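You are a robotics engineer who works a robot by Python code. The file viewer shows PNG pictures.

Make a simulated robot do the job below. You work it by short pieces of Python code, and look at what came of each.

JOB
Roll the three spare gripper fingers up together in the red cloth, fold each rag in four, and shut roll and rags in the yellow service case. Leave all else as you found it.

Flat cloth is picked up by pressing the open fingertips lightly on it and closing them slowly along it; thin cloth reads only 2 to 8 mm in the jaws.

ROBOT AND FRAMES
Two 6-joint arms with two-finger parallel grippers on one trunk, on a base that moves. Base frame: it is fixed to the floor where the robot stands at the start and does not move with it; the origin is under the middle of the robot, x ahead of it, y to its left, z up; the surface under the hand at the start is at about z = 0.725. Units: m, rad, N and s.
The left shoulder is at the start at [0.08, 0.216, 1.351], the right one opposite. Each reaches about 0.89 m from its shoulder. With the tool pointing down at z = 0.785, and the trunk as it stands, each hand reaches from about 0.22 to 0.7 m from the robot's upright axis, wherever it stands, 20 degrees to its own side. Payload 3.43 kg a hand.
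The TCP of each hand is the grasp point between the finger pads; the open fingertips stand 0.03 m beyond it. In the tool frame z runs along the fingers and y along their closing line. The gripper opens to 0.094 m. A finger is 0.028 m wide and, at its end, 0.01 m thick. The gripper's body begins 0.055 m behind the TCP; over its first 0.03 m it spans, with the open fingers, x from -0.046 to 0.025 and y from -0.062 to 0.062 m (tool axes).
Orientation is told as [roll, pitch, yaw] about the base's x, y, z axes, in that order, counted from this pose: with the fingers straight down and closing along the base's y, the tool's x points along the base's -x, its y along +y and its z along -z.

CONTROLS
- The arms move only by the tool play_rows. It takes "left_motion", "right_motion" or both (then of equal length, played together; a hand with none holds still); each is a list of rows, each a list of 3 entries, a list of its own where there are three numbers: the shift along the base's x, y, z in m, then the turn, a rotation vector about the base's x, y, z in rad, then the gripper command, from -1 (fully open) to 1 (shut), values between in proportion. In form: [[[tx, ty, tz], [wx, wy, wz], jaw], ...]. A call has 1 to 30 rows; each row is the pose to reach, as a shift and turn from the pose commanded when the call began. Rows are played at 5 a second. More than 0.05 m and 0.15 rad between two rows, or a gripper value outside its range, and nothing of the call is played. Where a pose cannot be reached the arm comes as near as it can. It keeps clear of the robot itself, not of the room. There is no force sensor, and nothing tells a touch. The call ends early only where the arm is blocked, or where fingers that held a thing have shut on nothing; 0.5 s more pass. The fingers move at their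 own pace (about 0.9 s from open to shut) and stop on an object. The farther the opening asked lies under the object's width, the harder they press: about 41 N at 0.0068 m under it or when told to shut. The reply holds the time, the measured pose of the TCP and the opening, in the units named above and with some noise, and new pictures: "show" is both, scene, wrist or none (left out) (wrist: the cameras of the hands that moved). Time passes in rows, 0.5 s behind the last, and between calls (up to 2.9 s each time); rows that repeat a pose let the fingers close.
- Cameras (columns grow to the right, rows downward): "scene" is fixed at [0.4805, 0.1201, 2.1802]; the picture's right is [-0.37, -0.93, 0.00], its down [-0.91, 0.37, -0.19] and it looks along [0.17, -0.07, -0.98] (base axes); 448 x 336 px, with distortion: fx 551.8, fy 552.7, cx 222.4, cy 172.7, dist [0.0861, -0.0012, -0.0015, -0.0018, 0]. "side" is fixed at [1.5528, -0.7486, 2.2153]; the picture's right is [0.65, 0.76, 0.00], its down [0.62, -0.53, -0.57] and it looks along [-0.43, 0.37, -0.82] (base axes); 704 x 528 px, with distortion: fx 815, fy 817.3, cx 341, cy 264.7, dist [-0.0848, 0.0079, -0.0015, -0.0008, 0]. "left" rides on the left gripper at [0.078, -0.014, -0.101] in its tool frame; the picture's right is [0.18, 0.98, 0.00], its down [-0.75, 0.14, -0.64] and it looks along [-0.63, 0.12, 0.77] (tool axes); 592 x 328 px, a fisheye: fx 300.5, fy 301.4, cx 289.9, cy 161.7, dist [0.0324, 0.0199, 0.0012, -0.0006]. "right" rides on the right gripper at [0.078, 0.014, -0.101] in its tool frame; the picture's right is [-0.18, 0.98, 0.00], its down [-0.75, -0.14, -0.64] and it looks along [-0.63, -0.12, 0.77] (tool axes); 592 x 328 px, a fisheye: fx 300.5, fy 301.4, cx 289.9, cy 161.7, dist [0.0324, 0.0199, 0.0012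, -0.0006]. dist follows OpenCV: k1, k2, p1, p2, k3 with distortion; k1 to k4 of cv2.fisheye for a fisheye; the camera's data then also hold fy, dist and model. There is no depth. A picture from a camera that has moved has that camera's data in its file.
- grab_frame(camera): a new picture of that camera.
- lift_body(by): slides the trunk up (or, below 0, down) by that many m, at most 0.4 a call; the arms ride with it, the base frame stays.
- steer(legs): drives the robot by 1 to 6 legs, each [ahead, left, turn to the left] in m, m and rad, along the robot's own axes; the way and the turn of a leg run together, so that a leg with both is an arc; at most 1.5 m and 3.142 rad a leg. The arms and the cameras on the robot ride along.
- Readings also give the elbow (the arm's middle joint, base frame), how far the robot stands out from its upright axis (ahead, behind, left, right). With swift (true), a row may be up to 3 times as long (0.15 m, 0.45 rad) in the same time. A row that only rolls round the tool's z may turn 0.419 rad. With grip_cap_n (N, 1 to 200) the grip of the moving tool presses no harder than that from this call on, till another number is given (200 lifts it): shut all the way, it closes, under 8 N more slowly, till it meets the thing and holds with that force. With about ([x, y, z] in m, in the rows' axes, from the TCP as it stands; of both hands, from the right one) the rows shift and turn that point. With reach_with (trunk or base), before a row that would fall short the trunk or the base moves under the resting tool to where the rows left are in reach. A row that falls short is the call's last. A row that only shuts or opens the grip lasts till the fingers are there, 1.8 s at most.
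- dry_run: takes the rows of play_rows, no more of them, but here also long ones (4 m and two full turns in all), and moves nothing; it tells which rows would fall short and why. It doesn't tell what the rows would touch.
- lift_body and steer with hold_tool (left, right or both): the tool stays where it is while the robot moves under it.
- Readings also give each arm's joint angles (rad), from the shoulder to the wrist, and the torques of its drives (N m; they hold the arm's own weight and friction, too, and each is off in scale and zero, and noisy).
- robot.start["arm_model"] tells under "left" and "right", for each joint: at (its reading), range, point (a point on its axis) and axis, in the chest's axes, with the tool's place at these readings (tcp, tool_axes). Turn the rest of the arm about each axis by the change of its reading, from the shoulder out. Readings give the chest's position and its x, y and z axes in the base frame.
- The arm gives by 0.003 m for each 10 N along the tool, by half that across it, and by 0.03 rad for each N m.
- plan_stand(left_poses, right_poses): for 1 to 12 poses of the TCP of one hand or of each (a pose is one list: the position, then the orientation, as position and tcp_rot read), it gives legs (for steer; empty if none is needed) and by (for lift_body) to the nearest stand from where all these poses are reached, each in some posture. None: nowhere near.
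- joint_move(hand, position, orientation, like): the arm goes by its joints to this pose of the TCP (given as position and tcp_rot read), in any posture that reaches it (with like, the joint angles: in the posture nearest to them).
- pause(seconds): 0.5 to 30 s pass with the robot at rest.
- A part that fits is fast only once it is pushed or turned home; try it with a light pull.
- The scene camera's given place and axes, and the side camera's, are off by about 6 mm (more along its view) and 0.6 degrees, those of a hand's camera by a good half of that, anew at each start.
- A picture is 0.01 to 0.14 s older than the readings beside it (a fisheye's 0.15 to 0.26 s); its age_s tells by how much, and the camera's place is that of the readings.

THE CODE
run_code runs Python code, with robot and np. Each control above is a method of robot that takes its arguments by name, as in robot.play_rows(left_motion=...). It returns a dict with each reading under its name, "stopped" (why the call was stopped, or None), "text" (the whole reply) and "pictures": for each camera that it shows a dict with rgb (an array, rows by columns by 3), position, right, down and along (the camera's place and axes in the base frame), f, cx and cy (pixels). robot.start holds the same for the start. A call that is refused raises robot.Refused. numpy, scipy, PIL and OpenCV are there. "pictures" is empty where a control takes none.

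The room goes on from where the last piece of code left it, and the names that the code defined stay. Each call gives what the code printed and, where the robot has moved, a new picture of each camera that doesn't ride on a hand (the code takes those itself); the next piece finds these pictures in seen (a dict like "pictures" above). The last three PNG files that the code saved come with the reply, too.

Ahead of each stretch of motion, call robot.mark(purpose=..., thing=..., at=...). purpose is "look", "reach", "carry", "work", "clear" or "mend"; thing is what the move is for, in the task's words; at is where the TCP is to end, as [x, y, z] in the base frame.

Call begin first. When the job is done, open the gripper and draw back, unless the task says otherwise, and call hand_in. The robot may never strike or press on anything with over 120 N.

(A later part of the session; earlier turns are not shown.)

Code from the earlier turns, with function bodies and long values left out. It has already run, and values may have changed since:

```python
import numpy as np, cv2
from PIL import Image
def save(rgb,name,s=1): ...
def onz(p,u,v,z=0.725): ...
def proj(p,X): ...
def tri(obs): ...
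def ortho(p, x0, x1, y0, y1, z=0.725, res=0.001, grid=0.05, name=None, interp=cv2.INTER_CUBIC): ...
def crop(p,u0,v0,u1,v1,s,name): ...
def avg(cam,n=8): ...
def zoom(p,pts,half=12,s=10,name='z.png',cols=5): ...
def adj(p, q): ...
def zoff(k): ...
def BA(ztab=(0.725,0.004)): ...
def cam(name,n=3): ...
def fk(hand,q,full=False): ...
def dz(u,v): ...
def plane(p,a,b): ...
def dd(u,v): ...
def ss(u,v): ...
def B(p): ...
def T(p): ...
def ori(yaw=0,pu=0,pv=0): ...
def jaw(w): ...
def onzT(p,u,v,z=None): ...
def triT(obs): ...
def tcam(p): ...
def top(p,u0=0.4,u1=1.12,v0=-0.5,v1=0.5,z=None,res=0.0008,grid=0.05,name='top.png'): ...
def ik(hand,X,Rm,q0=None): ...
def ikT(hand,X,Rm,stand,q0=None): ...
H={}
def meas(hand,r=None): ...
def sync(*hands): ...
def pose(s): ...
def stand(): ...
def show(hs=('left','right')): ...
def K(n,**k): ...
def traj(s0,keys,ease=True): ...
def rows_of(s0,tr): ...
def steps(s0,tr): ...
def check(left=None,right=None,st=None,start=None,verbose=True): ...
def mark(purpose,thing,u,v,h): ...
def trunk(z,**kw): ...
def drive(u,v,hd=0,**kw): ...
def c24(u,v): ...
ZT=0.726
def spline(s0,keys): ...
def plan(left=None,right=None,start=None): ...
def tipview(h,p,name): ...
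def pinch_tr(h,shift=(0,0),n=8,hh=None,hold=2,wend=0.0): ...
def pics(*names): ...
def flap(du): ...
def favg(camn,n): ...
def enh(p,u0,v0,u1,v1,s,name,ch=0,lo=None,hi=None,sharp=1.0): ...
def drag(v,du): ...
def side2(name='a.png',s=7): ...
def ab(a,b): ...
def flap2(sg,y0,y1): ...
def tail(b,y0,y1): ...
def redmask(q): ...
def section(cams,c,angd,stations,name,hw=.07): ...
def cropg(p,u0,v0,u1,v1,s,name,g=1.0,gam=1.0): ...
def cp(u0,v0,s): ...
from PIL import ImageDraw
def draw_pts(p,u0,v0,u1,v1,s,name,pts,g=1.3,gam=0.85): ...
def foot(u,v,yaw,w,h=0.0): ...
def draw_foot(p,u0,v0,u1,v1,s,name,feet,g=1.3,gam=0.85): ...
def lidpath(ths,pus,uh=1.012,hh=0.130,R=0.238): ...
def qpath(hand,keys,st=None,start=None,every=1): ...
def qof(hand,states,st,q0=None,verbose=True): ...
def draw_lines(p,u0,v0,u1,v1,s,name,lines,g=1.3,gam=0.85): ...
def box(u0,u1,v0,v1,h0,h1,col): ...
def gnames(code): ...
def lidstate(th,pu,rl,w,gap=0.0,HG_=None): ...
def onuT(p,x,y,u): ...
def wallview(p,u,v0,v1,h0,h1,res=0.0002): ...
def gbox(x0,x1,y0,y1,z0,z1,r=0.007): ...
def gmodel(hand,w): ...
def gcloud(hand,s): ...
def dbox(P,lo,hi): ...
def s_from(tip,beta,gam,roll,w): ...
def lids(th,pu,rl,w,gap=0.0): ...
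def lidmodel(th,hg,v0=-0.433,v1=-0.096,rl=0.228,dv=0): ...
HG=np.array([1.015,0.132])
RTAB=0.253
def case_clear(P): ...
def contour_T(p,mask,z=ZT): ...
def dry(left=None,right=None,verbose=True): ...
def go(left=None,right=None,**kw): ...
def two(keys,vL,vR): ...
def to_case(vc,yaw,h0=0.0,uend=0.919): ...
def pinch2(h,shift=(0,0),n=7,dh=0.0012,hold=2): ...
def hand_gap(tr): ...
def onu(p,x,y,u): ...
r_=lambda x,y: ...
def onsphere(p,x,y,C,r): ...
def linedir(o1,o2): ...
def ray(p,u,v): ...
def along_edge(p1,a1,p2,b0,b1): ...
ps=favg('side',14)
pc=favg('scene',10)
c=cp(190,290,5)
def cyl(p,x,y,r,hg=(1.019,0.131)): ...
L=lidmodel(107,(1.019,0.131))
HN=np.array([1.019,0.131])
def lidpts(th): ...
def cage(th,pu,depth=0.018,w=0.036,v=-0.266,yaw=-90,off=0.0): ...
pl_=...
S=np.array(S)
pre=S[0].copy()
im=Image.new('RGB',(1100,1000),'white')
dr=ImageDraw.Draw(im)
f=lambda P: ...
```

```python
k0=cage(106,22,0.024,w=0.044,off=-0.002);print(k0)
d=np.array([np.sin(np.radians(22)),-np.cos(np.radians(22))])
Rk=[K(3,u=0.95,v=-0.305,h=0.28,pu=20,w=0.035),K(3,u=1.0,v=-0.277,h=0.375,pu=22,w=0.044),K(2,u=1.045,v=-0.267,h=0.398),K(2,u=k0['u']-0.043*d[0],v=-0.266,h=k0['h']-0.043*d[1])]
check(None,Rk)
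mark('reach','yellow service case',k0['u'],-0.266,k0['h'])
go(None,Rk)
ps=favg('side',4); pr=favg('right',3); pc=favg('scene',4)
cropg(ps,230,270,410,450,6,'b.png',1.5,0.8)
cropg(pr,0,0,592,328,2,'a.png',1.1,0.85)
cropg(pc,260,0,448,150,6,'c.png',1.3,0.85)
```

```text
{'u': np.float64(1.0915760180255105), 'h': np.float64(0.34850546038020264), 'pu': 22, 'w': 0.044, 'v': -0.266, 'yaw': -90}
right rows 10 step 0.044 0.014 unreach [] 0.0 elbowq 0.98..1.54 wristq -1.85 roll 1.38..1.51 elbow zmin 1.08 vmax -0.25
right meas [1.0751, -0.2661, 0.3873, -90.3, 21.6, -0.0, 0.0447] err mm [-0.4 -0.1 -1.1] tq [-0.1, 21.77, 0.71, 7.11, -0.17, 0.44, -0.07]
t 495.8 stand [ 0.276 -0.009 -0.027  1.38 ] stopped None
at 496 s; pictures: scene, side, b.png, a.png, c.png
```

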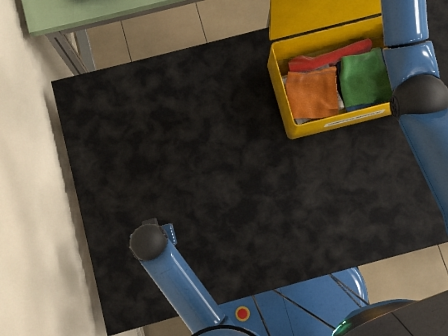

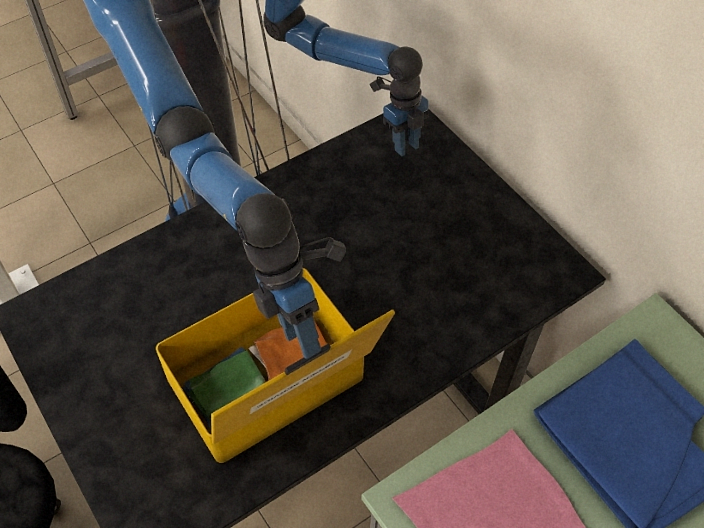

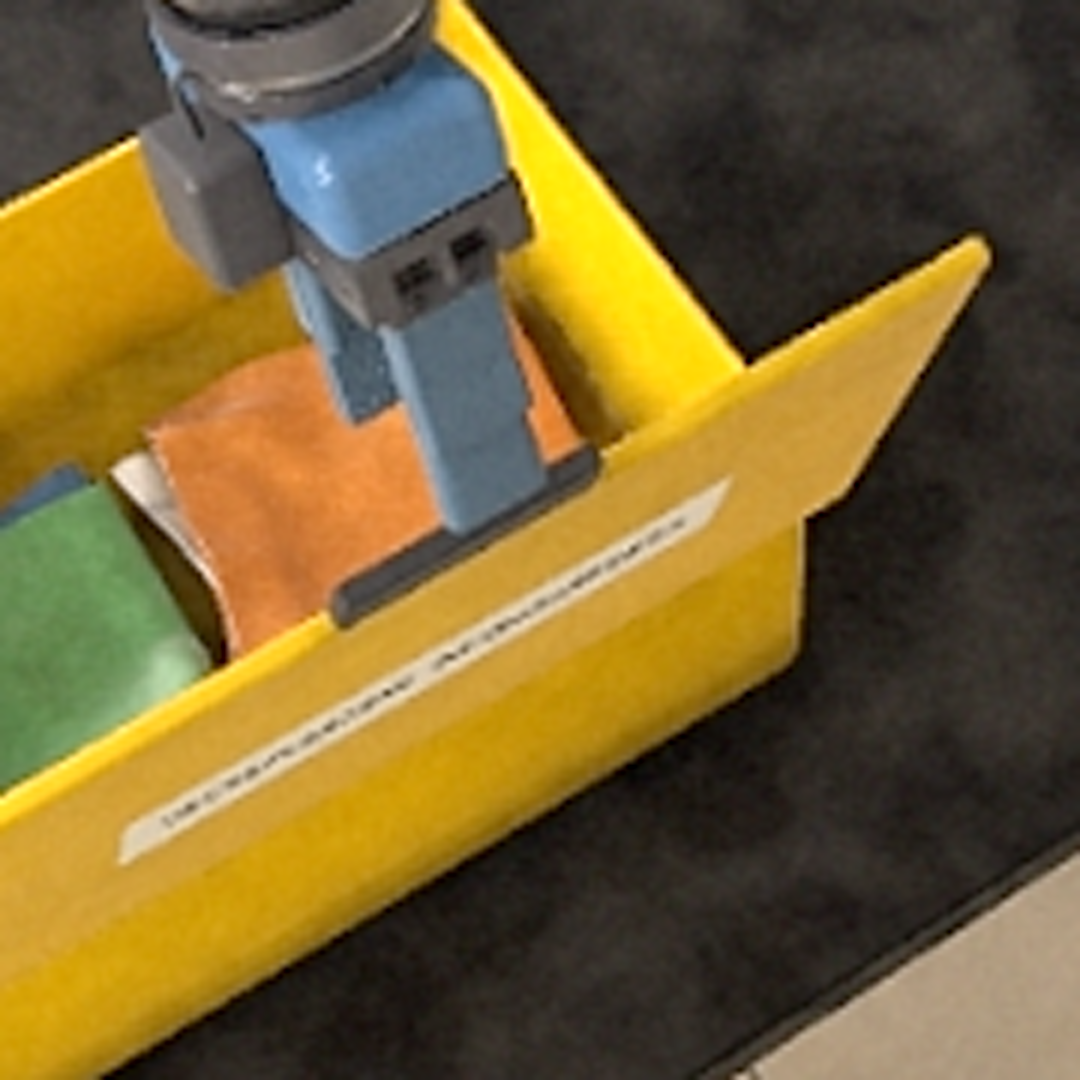

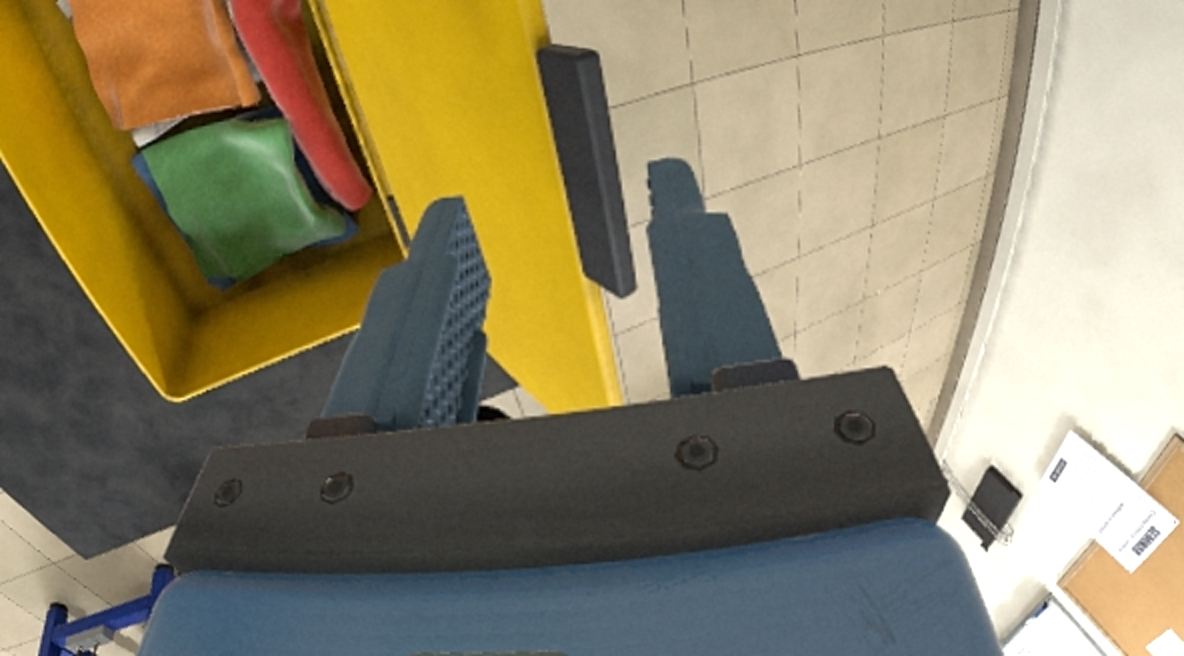

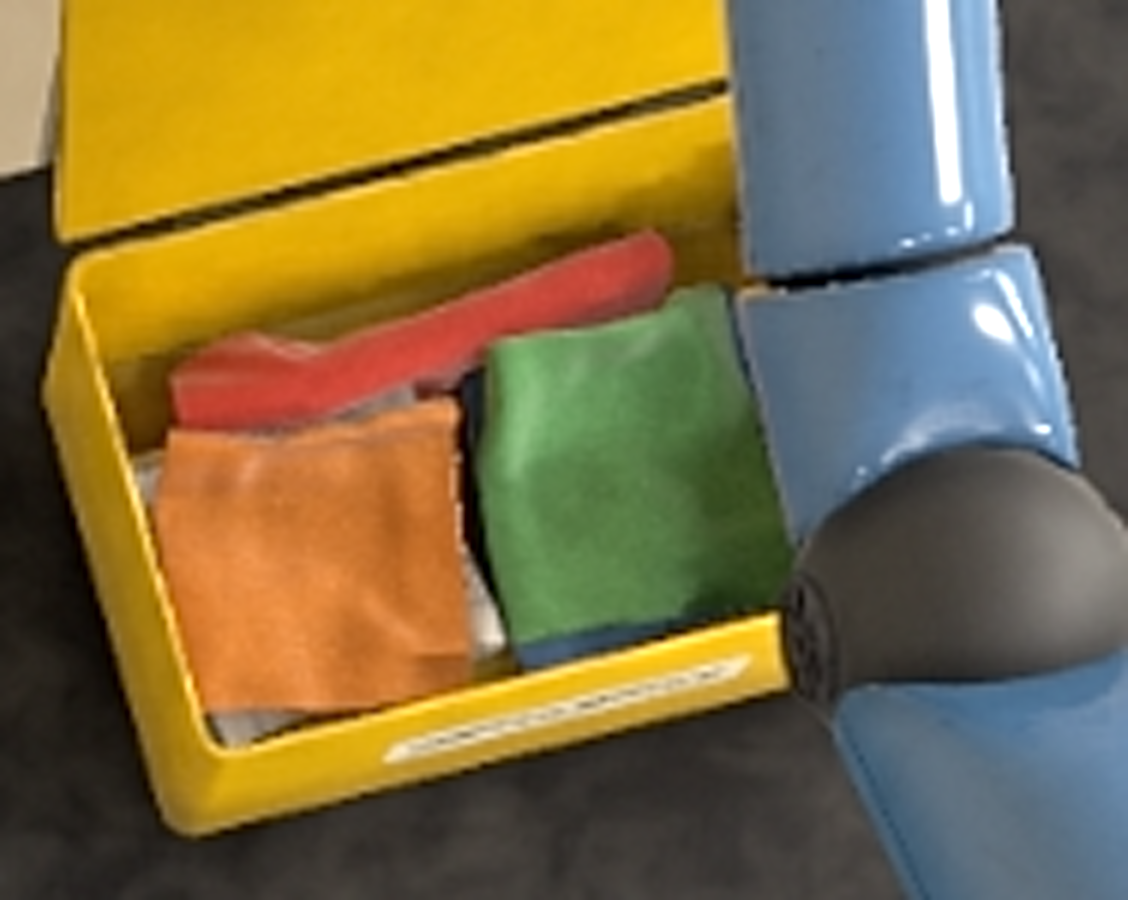

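```python
c=cp(230,270,6)
print(triT([(ps,*c(341,598)),(pr,*r_(627,293))]))
print(triT([(ps,*c(592,453)),(pr,*r_(589,54))]))
pr=favg('right',12)
cropg(pr,20,0,220,160,6,'a.png',1.5,0.8)
```

```text
(array([ 1.09100745, -0.30688269,  1.10348415]), [0.0017, 0.0017])
(array([ 1.09259321, -0.2303553 ,  1.10552278]), [0.0021, 0.0021])
at 496 s; pictures: a.png
```

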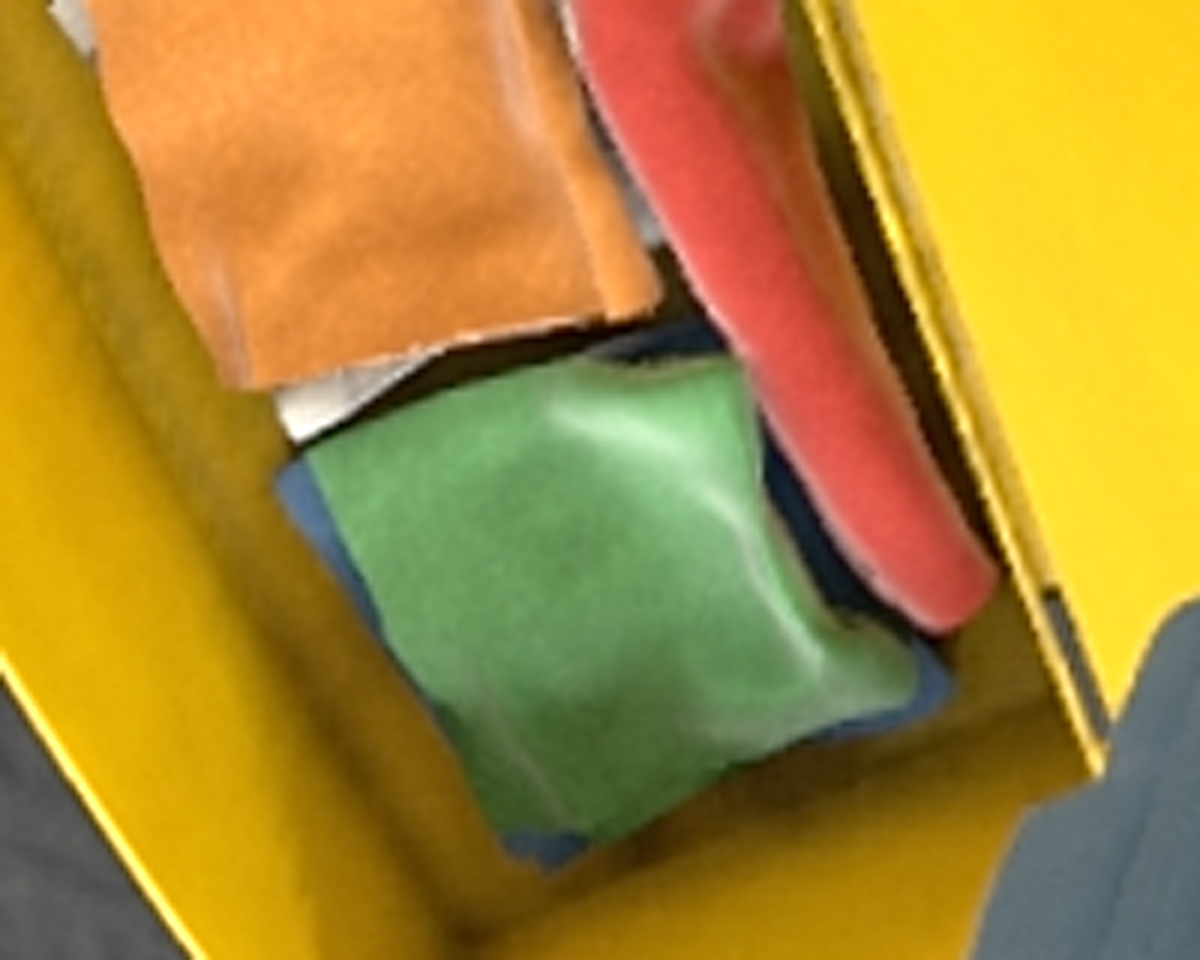

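```python
pc=favg('scene',12); ps=favg('side',10)
cropg(pc,320,35,400,120,12,'c.png',1.5,0.8)
cropg(ps,180,335,280,425,11,'b.png',2.2,0.8)
c1=cp(20,0,6);c2=cp(260,0,6)
for nm,a,b in [('green far-left',(745,367),(490,345)),('green near-left',(305,455),(522,642)),('green far-right',(915,690),(725,288)),('orange far-right',(660,300),(457,400))]:
    X,e=triT([(pr,*c1(*a)),(pc,*c2(*b))]);print(nm,np.round(X-[0,0,ZT],4),e)
```

```text
green far-left [ 0.9651 -0.2924  0.0392] [0.0007, 0.0007]
green near-left [ 0.8359 -0.2708  0.0123] [0.0017, 0.0017]
green far-right [ 0.9686 -0.4064  0.0218] [0.0013, 0.0013]
orange far-right [ 0.9487 -0.2717  0.0273] [0.0019, 0.0019]
at 496 s; pictures: c.png, b.png
```

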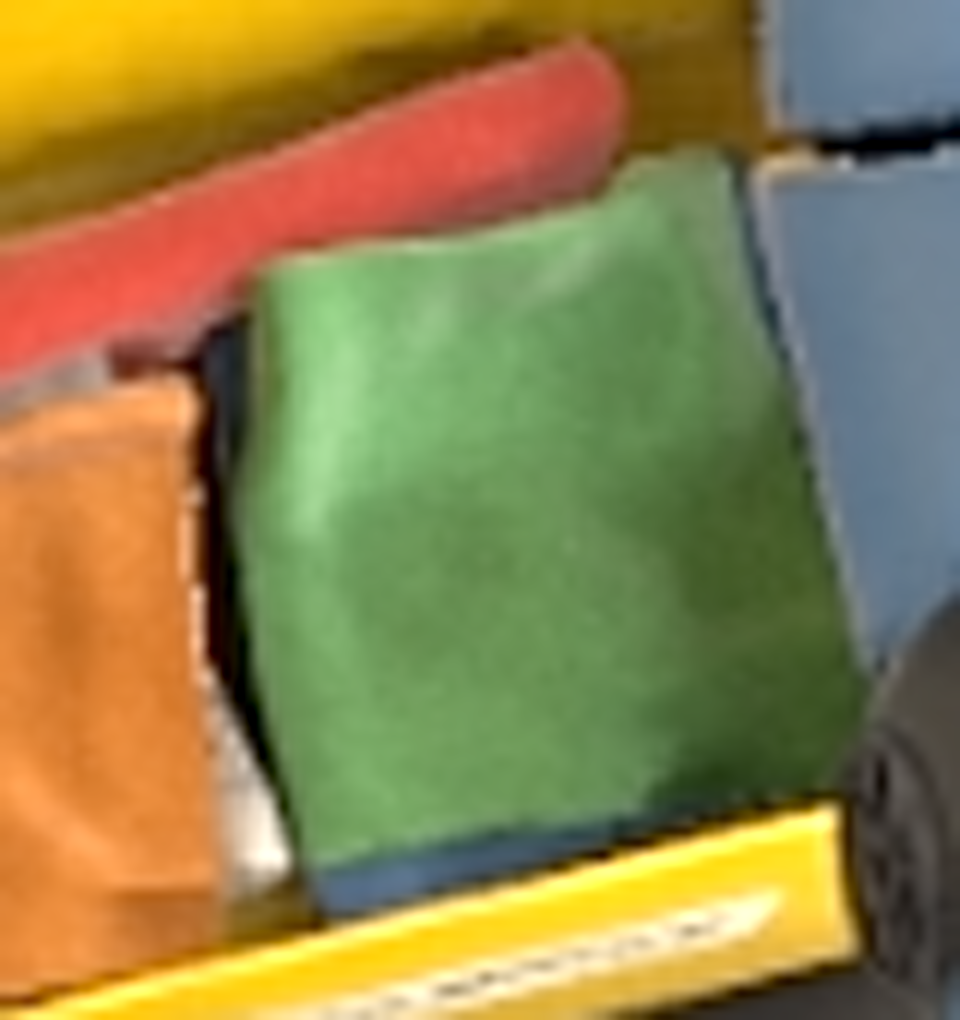

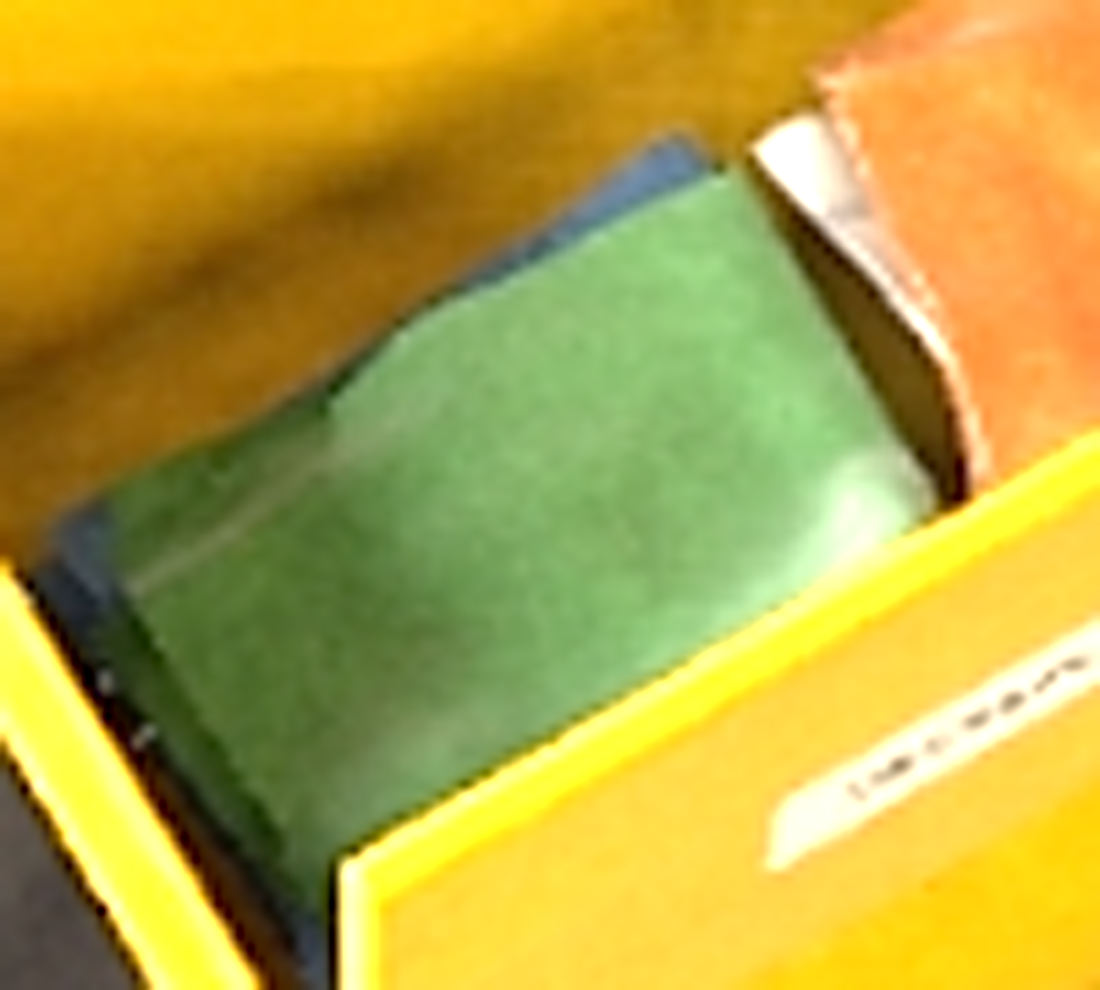

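```python
mark('work','yellow service case',0.78,-0.266,0.145)
Rk=[K(3,**cage(106,22,.024,w=0.042,off=-0.002)),K(2,**cage(98,23,.024,w=0.036)),K(2,**cage(88,26,.024,w=0.03)),K(2,**cage(75,31,.024,w=0.026)),K(3,**cage(60,38,.024,w=0.024))]
check(None,Rk)
go(None,Rk)
ps=favg('side',3); pr=favg('right',3)
cropg(ps,130,220,400,480,4,'b.png',1.5,0.8)
cropg(pr,0,0,592,328,2,'a.png',1.1,0.85)
```

```text
right rows 12 step 0.028 0.047 unreach [] 0.0 elbowq 0.80..2.00 wristq -1.76 roll 1.50..1.51 elbow zmin 1.05 vmax -0.24
right meas [0.9082, -0.2663, 0.333, -90.4, 38.0, -0.1, 0.023] err mm [-0.3 -0.3 -0.9] tq [-0.13, 13.38, 0.88, 5.99, -0.11, 0.82, -0.08]
t 498.9 stand [ 0.276 -0.009 -0.027  1.38 ] stopped None
at 499 s; pictures: scene, side, b.png, a.png
```

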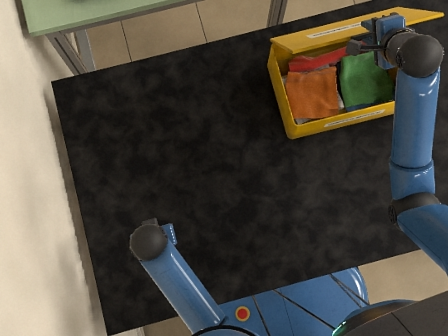

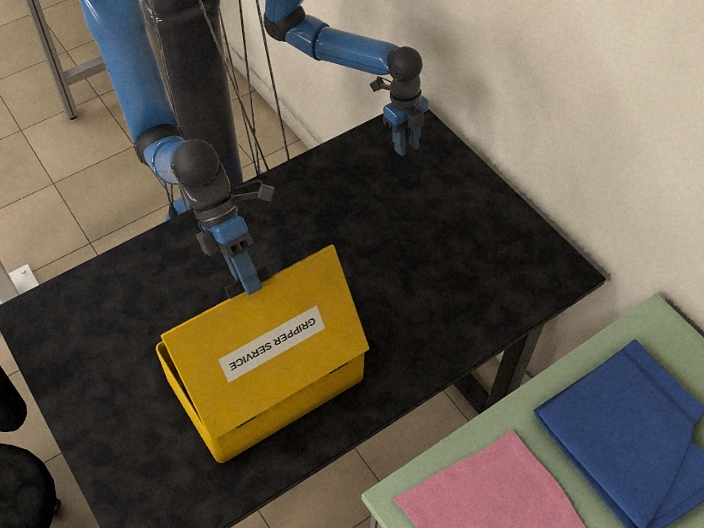

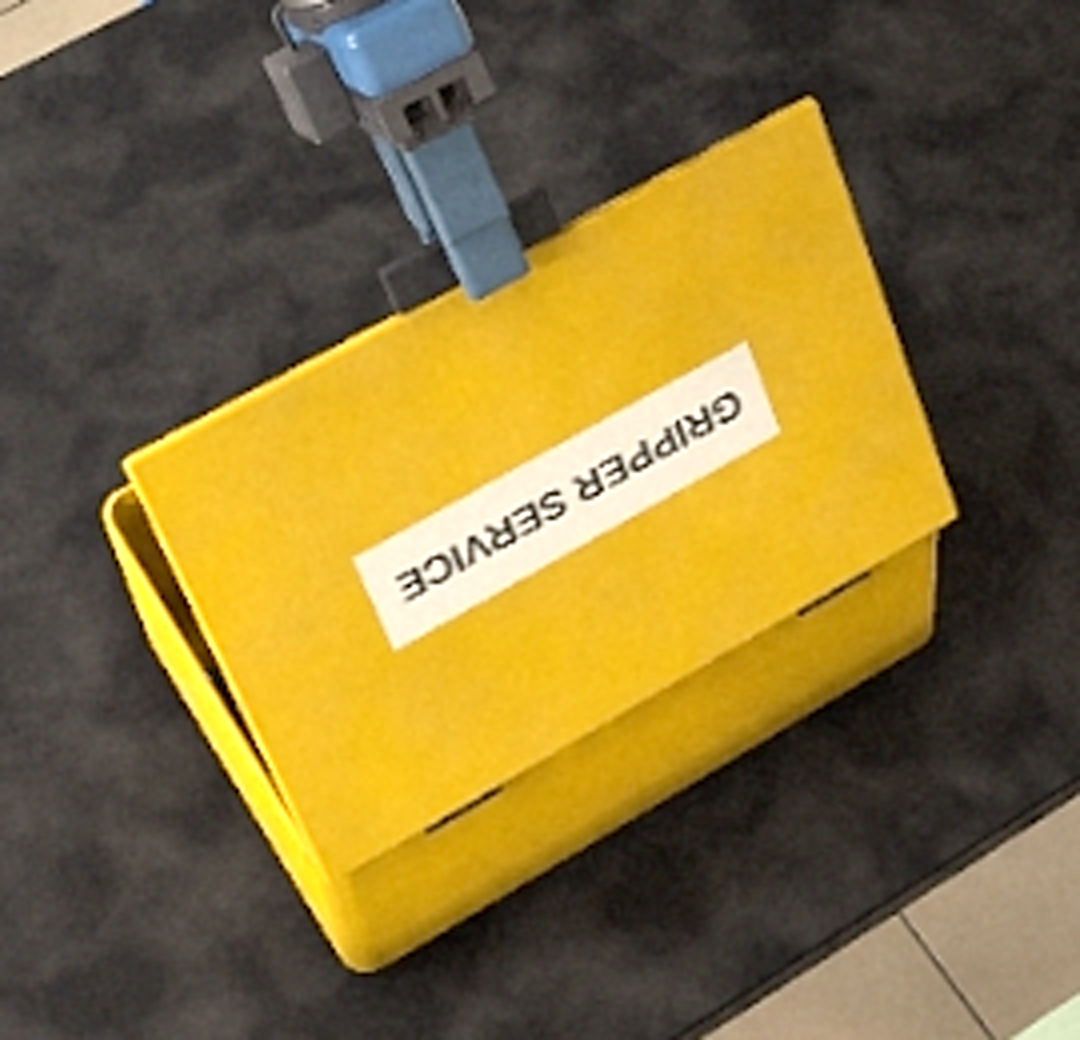

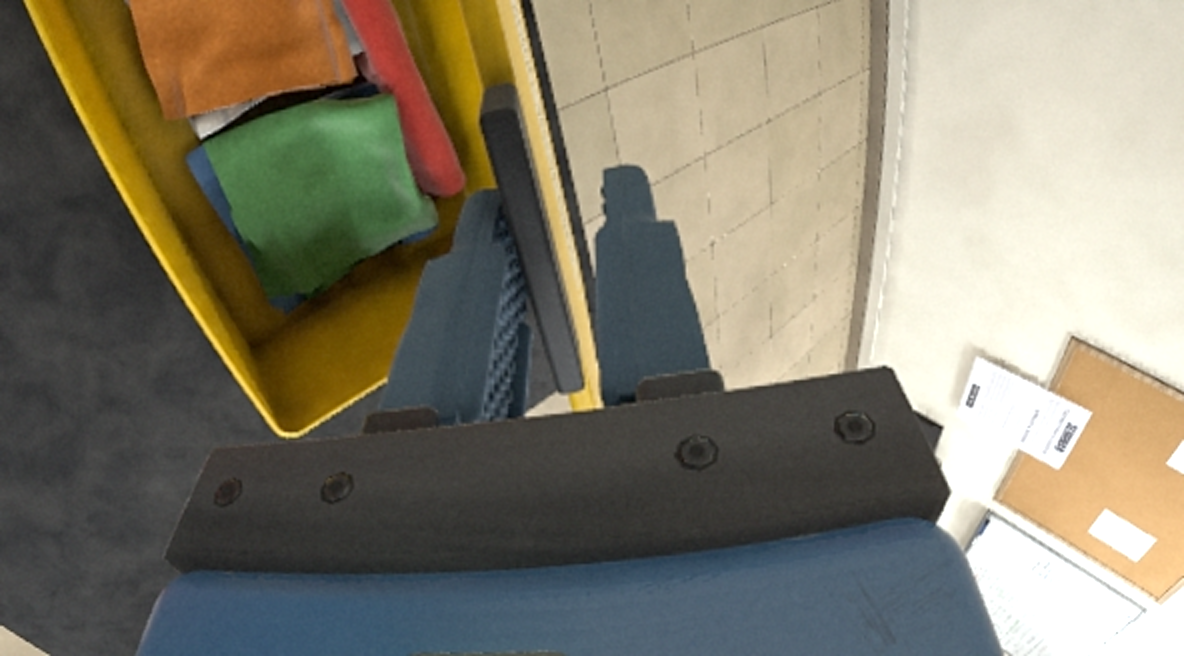

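```python
ks=[(2,cage(47,45,.024,w=0.024)),(2,cage(33,53,.024,w=0.024)),(2,cage(20,59,.023,w=0.026)),(2,cage(9,61,.022,w=0.028)),(3,cage(1.5,60,.020,w=0.03))]
for n,k in ks:
    p=np.radians(k['pu']);cc=np.array([np.cos(p),np.sin(p)]);t=np.array([k['u'],k['h']])
    print(np.round(t,4),'lower',np.round(t-cc*k['w']/2,4),'upper',np.round(t+cc*k['w']/2,4))
Rk=[K(n,**k) for n,k in ks]
check(None,Rk)
go(None,Rk)
ps=favg('side',3); pr=favg('right',3); pl=favg('left',3)
cropg(ps,130,220,400,480,4,'b.png',1.5,0.8)
cropg(pr,0,0,592,328,2,'a.png',1.1,0.85)
cropg(pl,0,0,592,328,2,'c.png',1.1,0.85)
```

```text
[0.8647 0.303 ] lower [0.8562 0.2945] upper [0.8732 0.3114]
[0.827  0.2595] lower [0.8198 0.2499] upper [0.8342 0.269 ]
[0.8016 0.212 ] lower [0.7949 0.2009] upper [0.8083 0.2232]
[0.7889 0.1677] lower [0.7822 0.1554] upper [0.7957 0.1799]
[0.7842 0.1364] lower [0.7767 0.1234] upper [0.7917 0.1494]
right rows 11 step 0.032 0.071 unreach [] 0.0 elbowq 1.88..2.18 wristq -1.60 roll 1.20..1.49 elbow zmin 1.02 vmax -0.21
right meas [0.7839, -0.2662, 0.1357, -90.2, 60.2, -0.2, 0.0302] err mm [-0.3 -0.2 -0.7] tq [0.18, 2.74, 0.78, 7.46, -0.03, 0.91, -0.04]
t 501.7 stand [ 0.275 -0.009 -0.027  1.38 ] stopped None
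at 502 s; pictures: scene, side, b.png, a.png, c.png
```

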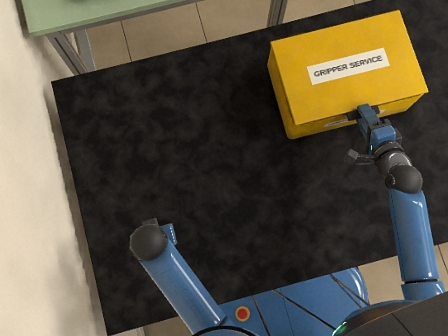

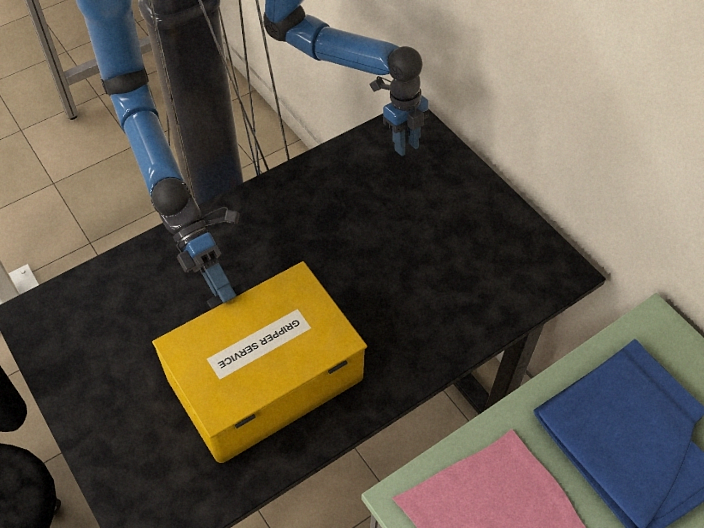

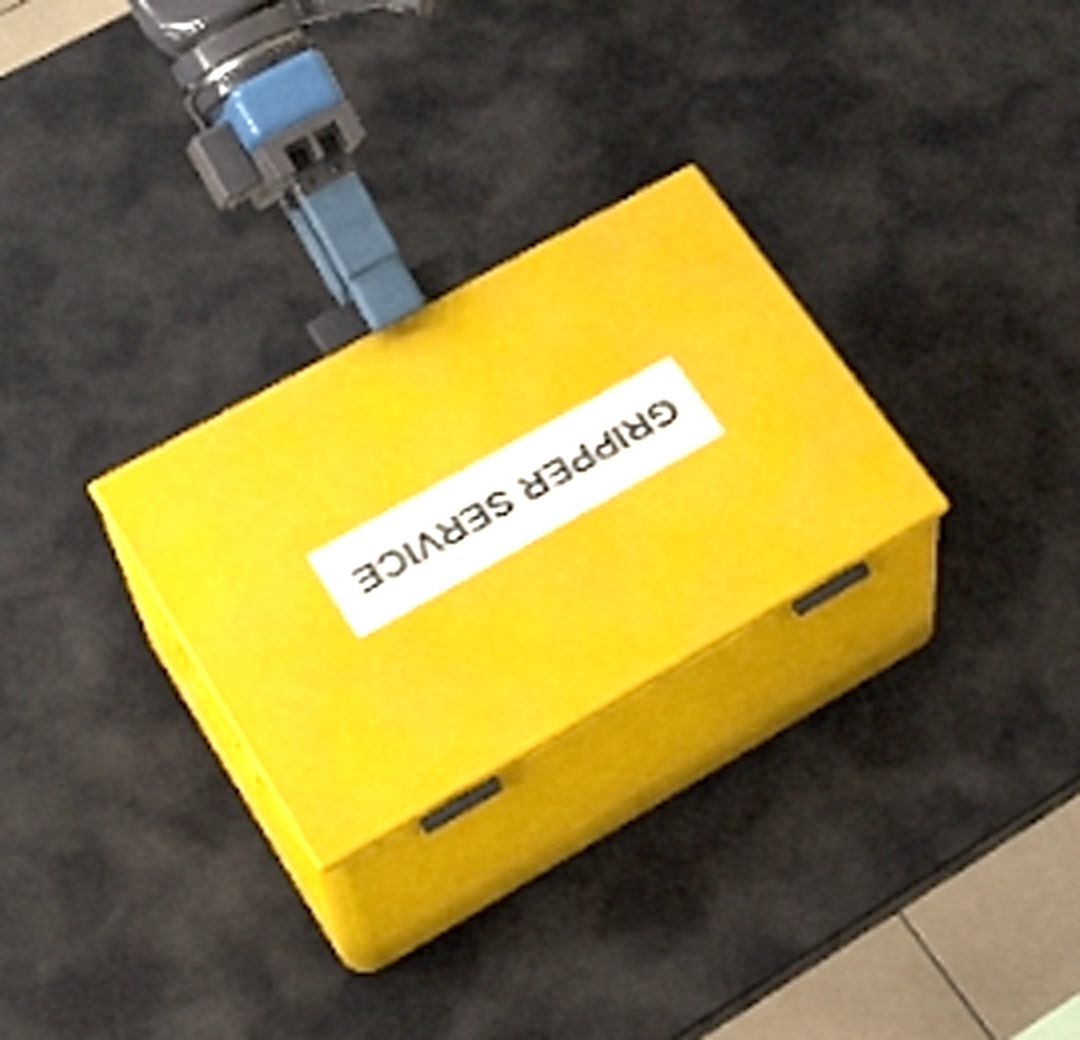

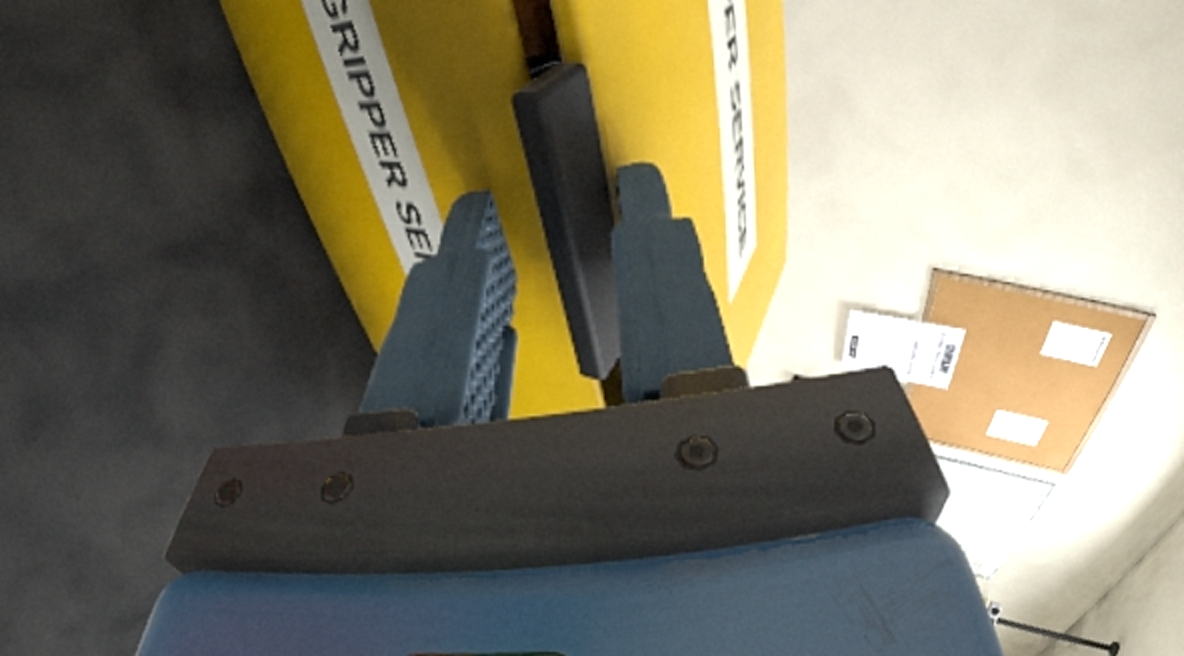

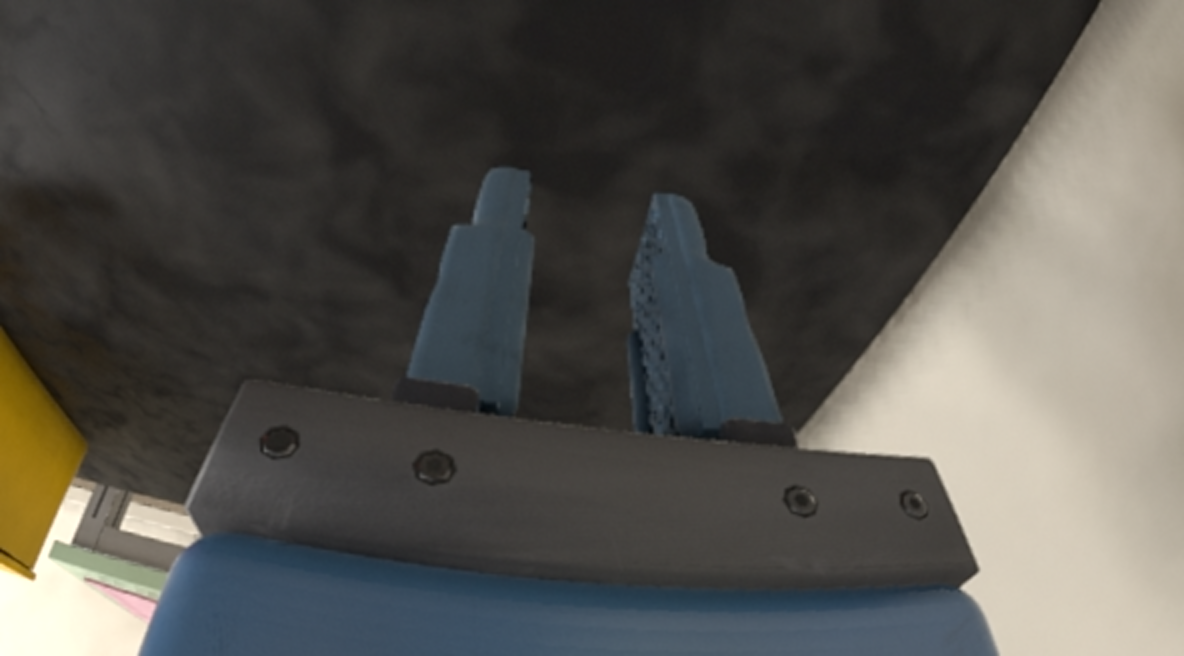

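```python
def upper(u,h,pu,w):
    p=np.radians(pu);return dict(u=u-np.cos(p)*w/2,h=h-np.sin(p)*w/2,pu=pu,w=w)
Rk=[K(2,**upper(0.796,0.148,48,0.04)),K(4,**upper(0.797,0.133,46,0.04)),K(1)]
check(None,Rk)
go(None,Rk)
ps=favg('side',3); pr=favg('right',3)
cropg(ps,130,220,400,480,4,'b.png',1.5,0.8)
cropg(pr,0,0,592,328,2,'a.png',1.1,0.85)
```

```text
right rows 7 step 0.005 0.116 unreach [] 0.0 elbowq 1.91..1.95 wristq -0.86 roll 1.30..1.36 elbow zmin 1.02 vmax -0.21
right meas [0.7824, -0.2669, 0.1235, -90.4, 47.1, -0.4, 0.041] err mm [-0.7 -0.9  4.9] tq [-0.02, 0.57, 0.75, 3.09, -0.3, -0.65, -0.13]
t 503.2 stand [ 0.274 -0.009 -0.027  1.38 ] stopped None
at 503 s; pictures: scene, side, b.png, a.png
```

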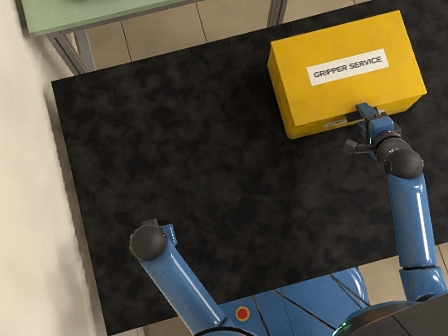

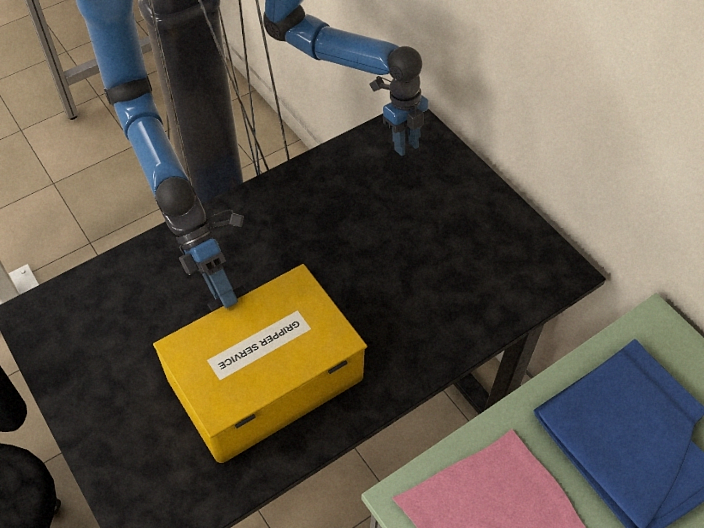

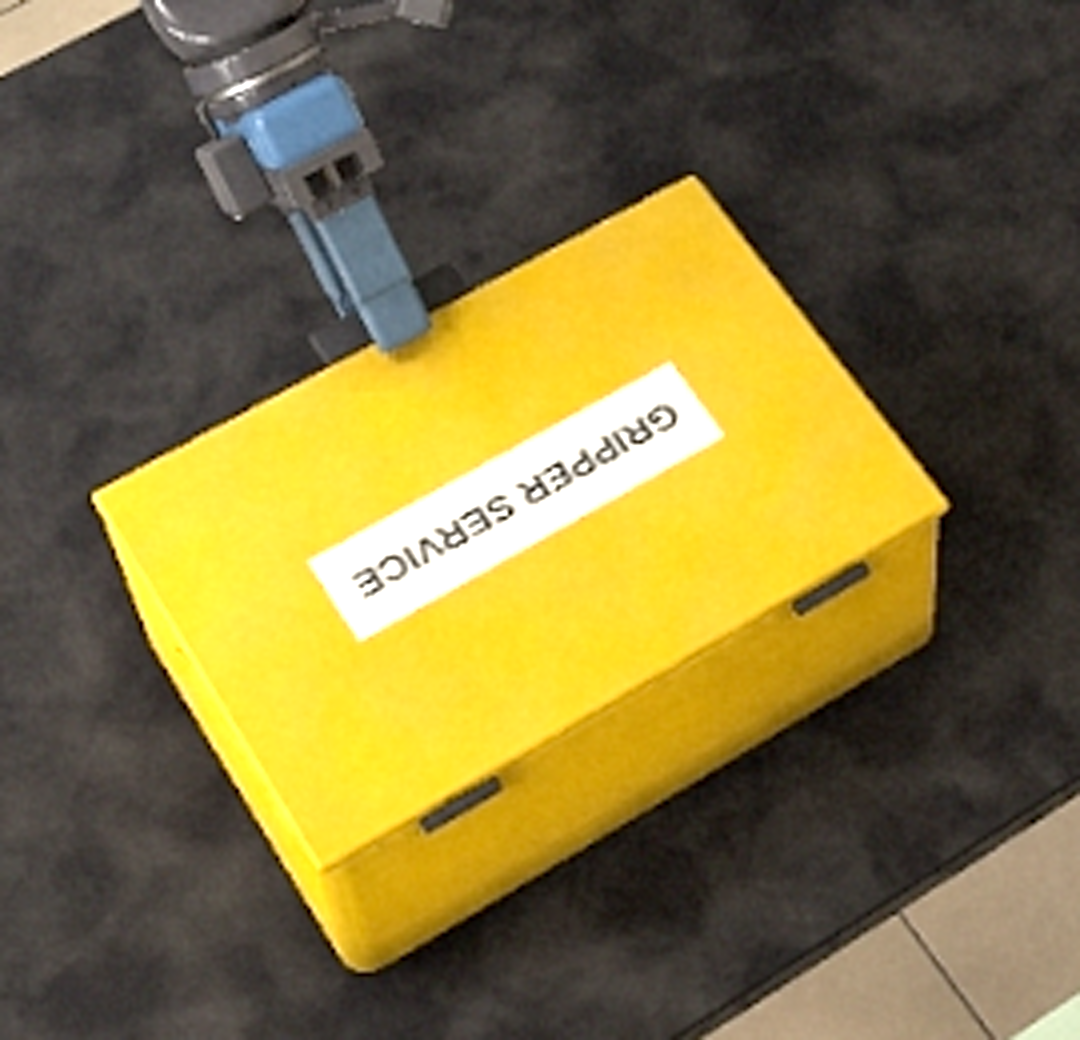

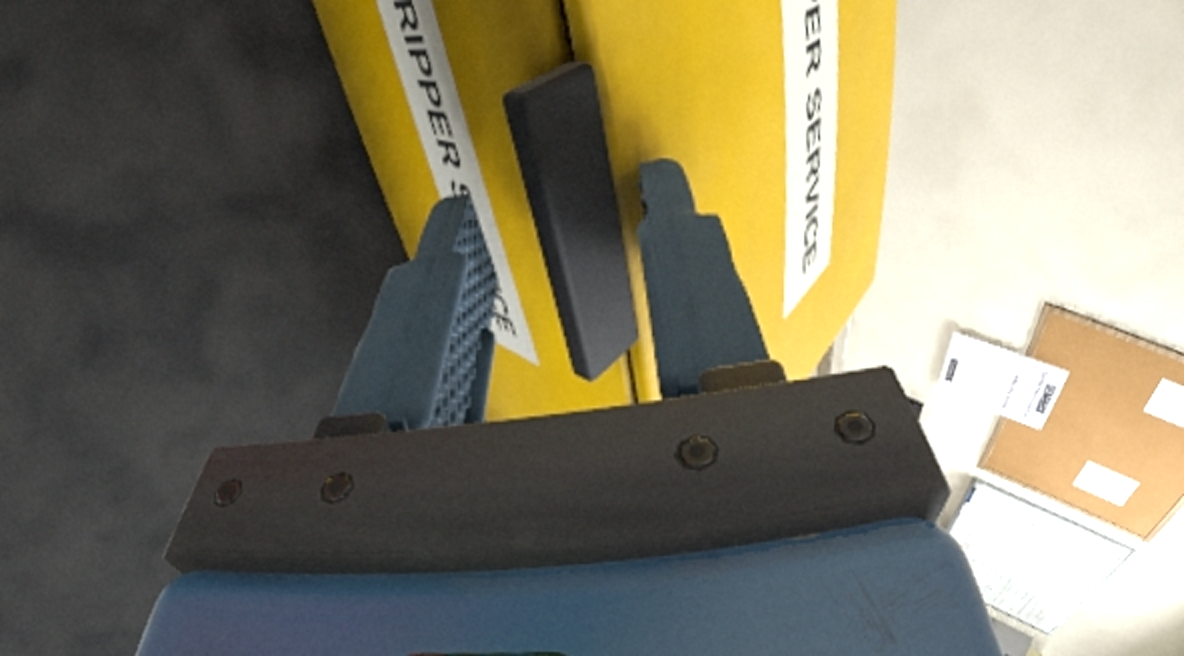

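```python
mark('clear','yellow service case',0.72,-0.266,0.18)
s=H['right'].copy();p=np.radians(46);d=np.array([np.sin(p),-np.cos(p)])
Rk=[K(2,u=s[0]-0.008,h=s[2]+0.011),K(3,u=s[0]-0.05,h=s[2]+0.05,w=0.05)]
go(None,Rk)
ps=favg('side',6); pr=favg('right',4); pc=favg('scene',6)
cropg(ps,130,220,400,480,4,'b.png',1.5,0.8)
cropg(pr,0,0,592,328,2,'a.png',1.1,0.85)
cropg(pc,250,0,448,160,5,'c.png',1.1,0.85)
```

```text
right meas [0.7322, -0.2666, 0.168, -90.5, 45.7, -0.2, 0.0503] err mm [-0.9 -0.6 -0.7] tq [-0.14, 1.83, 0.75, 7.35, -0.03, 0.95, -0.06]
t 504.8 stand [ 0.276 -0.009 -0.021  1.38 ] stopped None
at 505 s; pictures: scene, side, b.png, a.png, c.png
```

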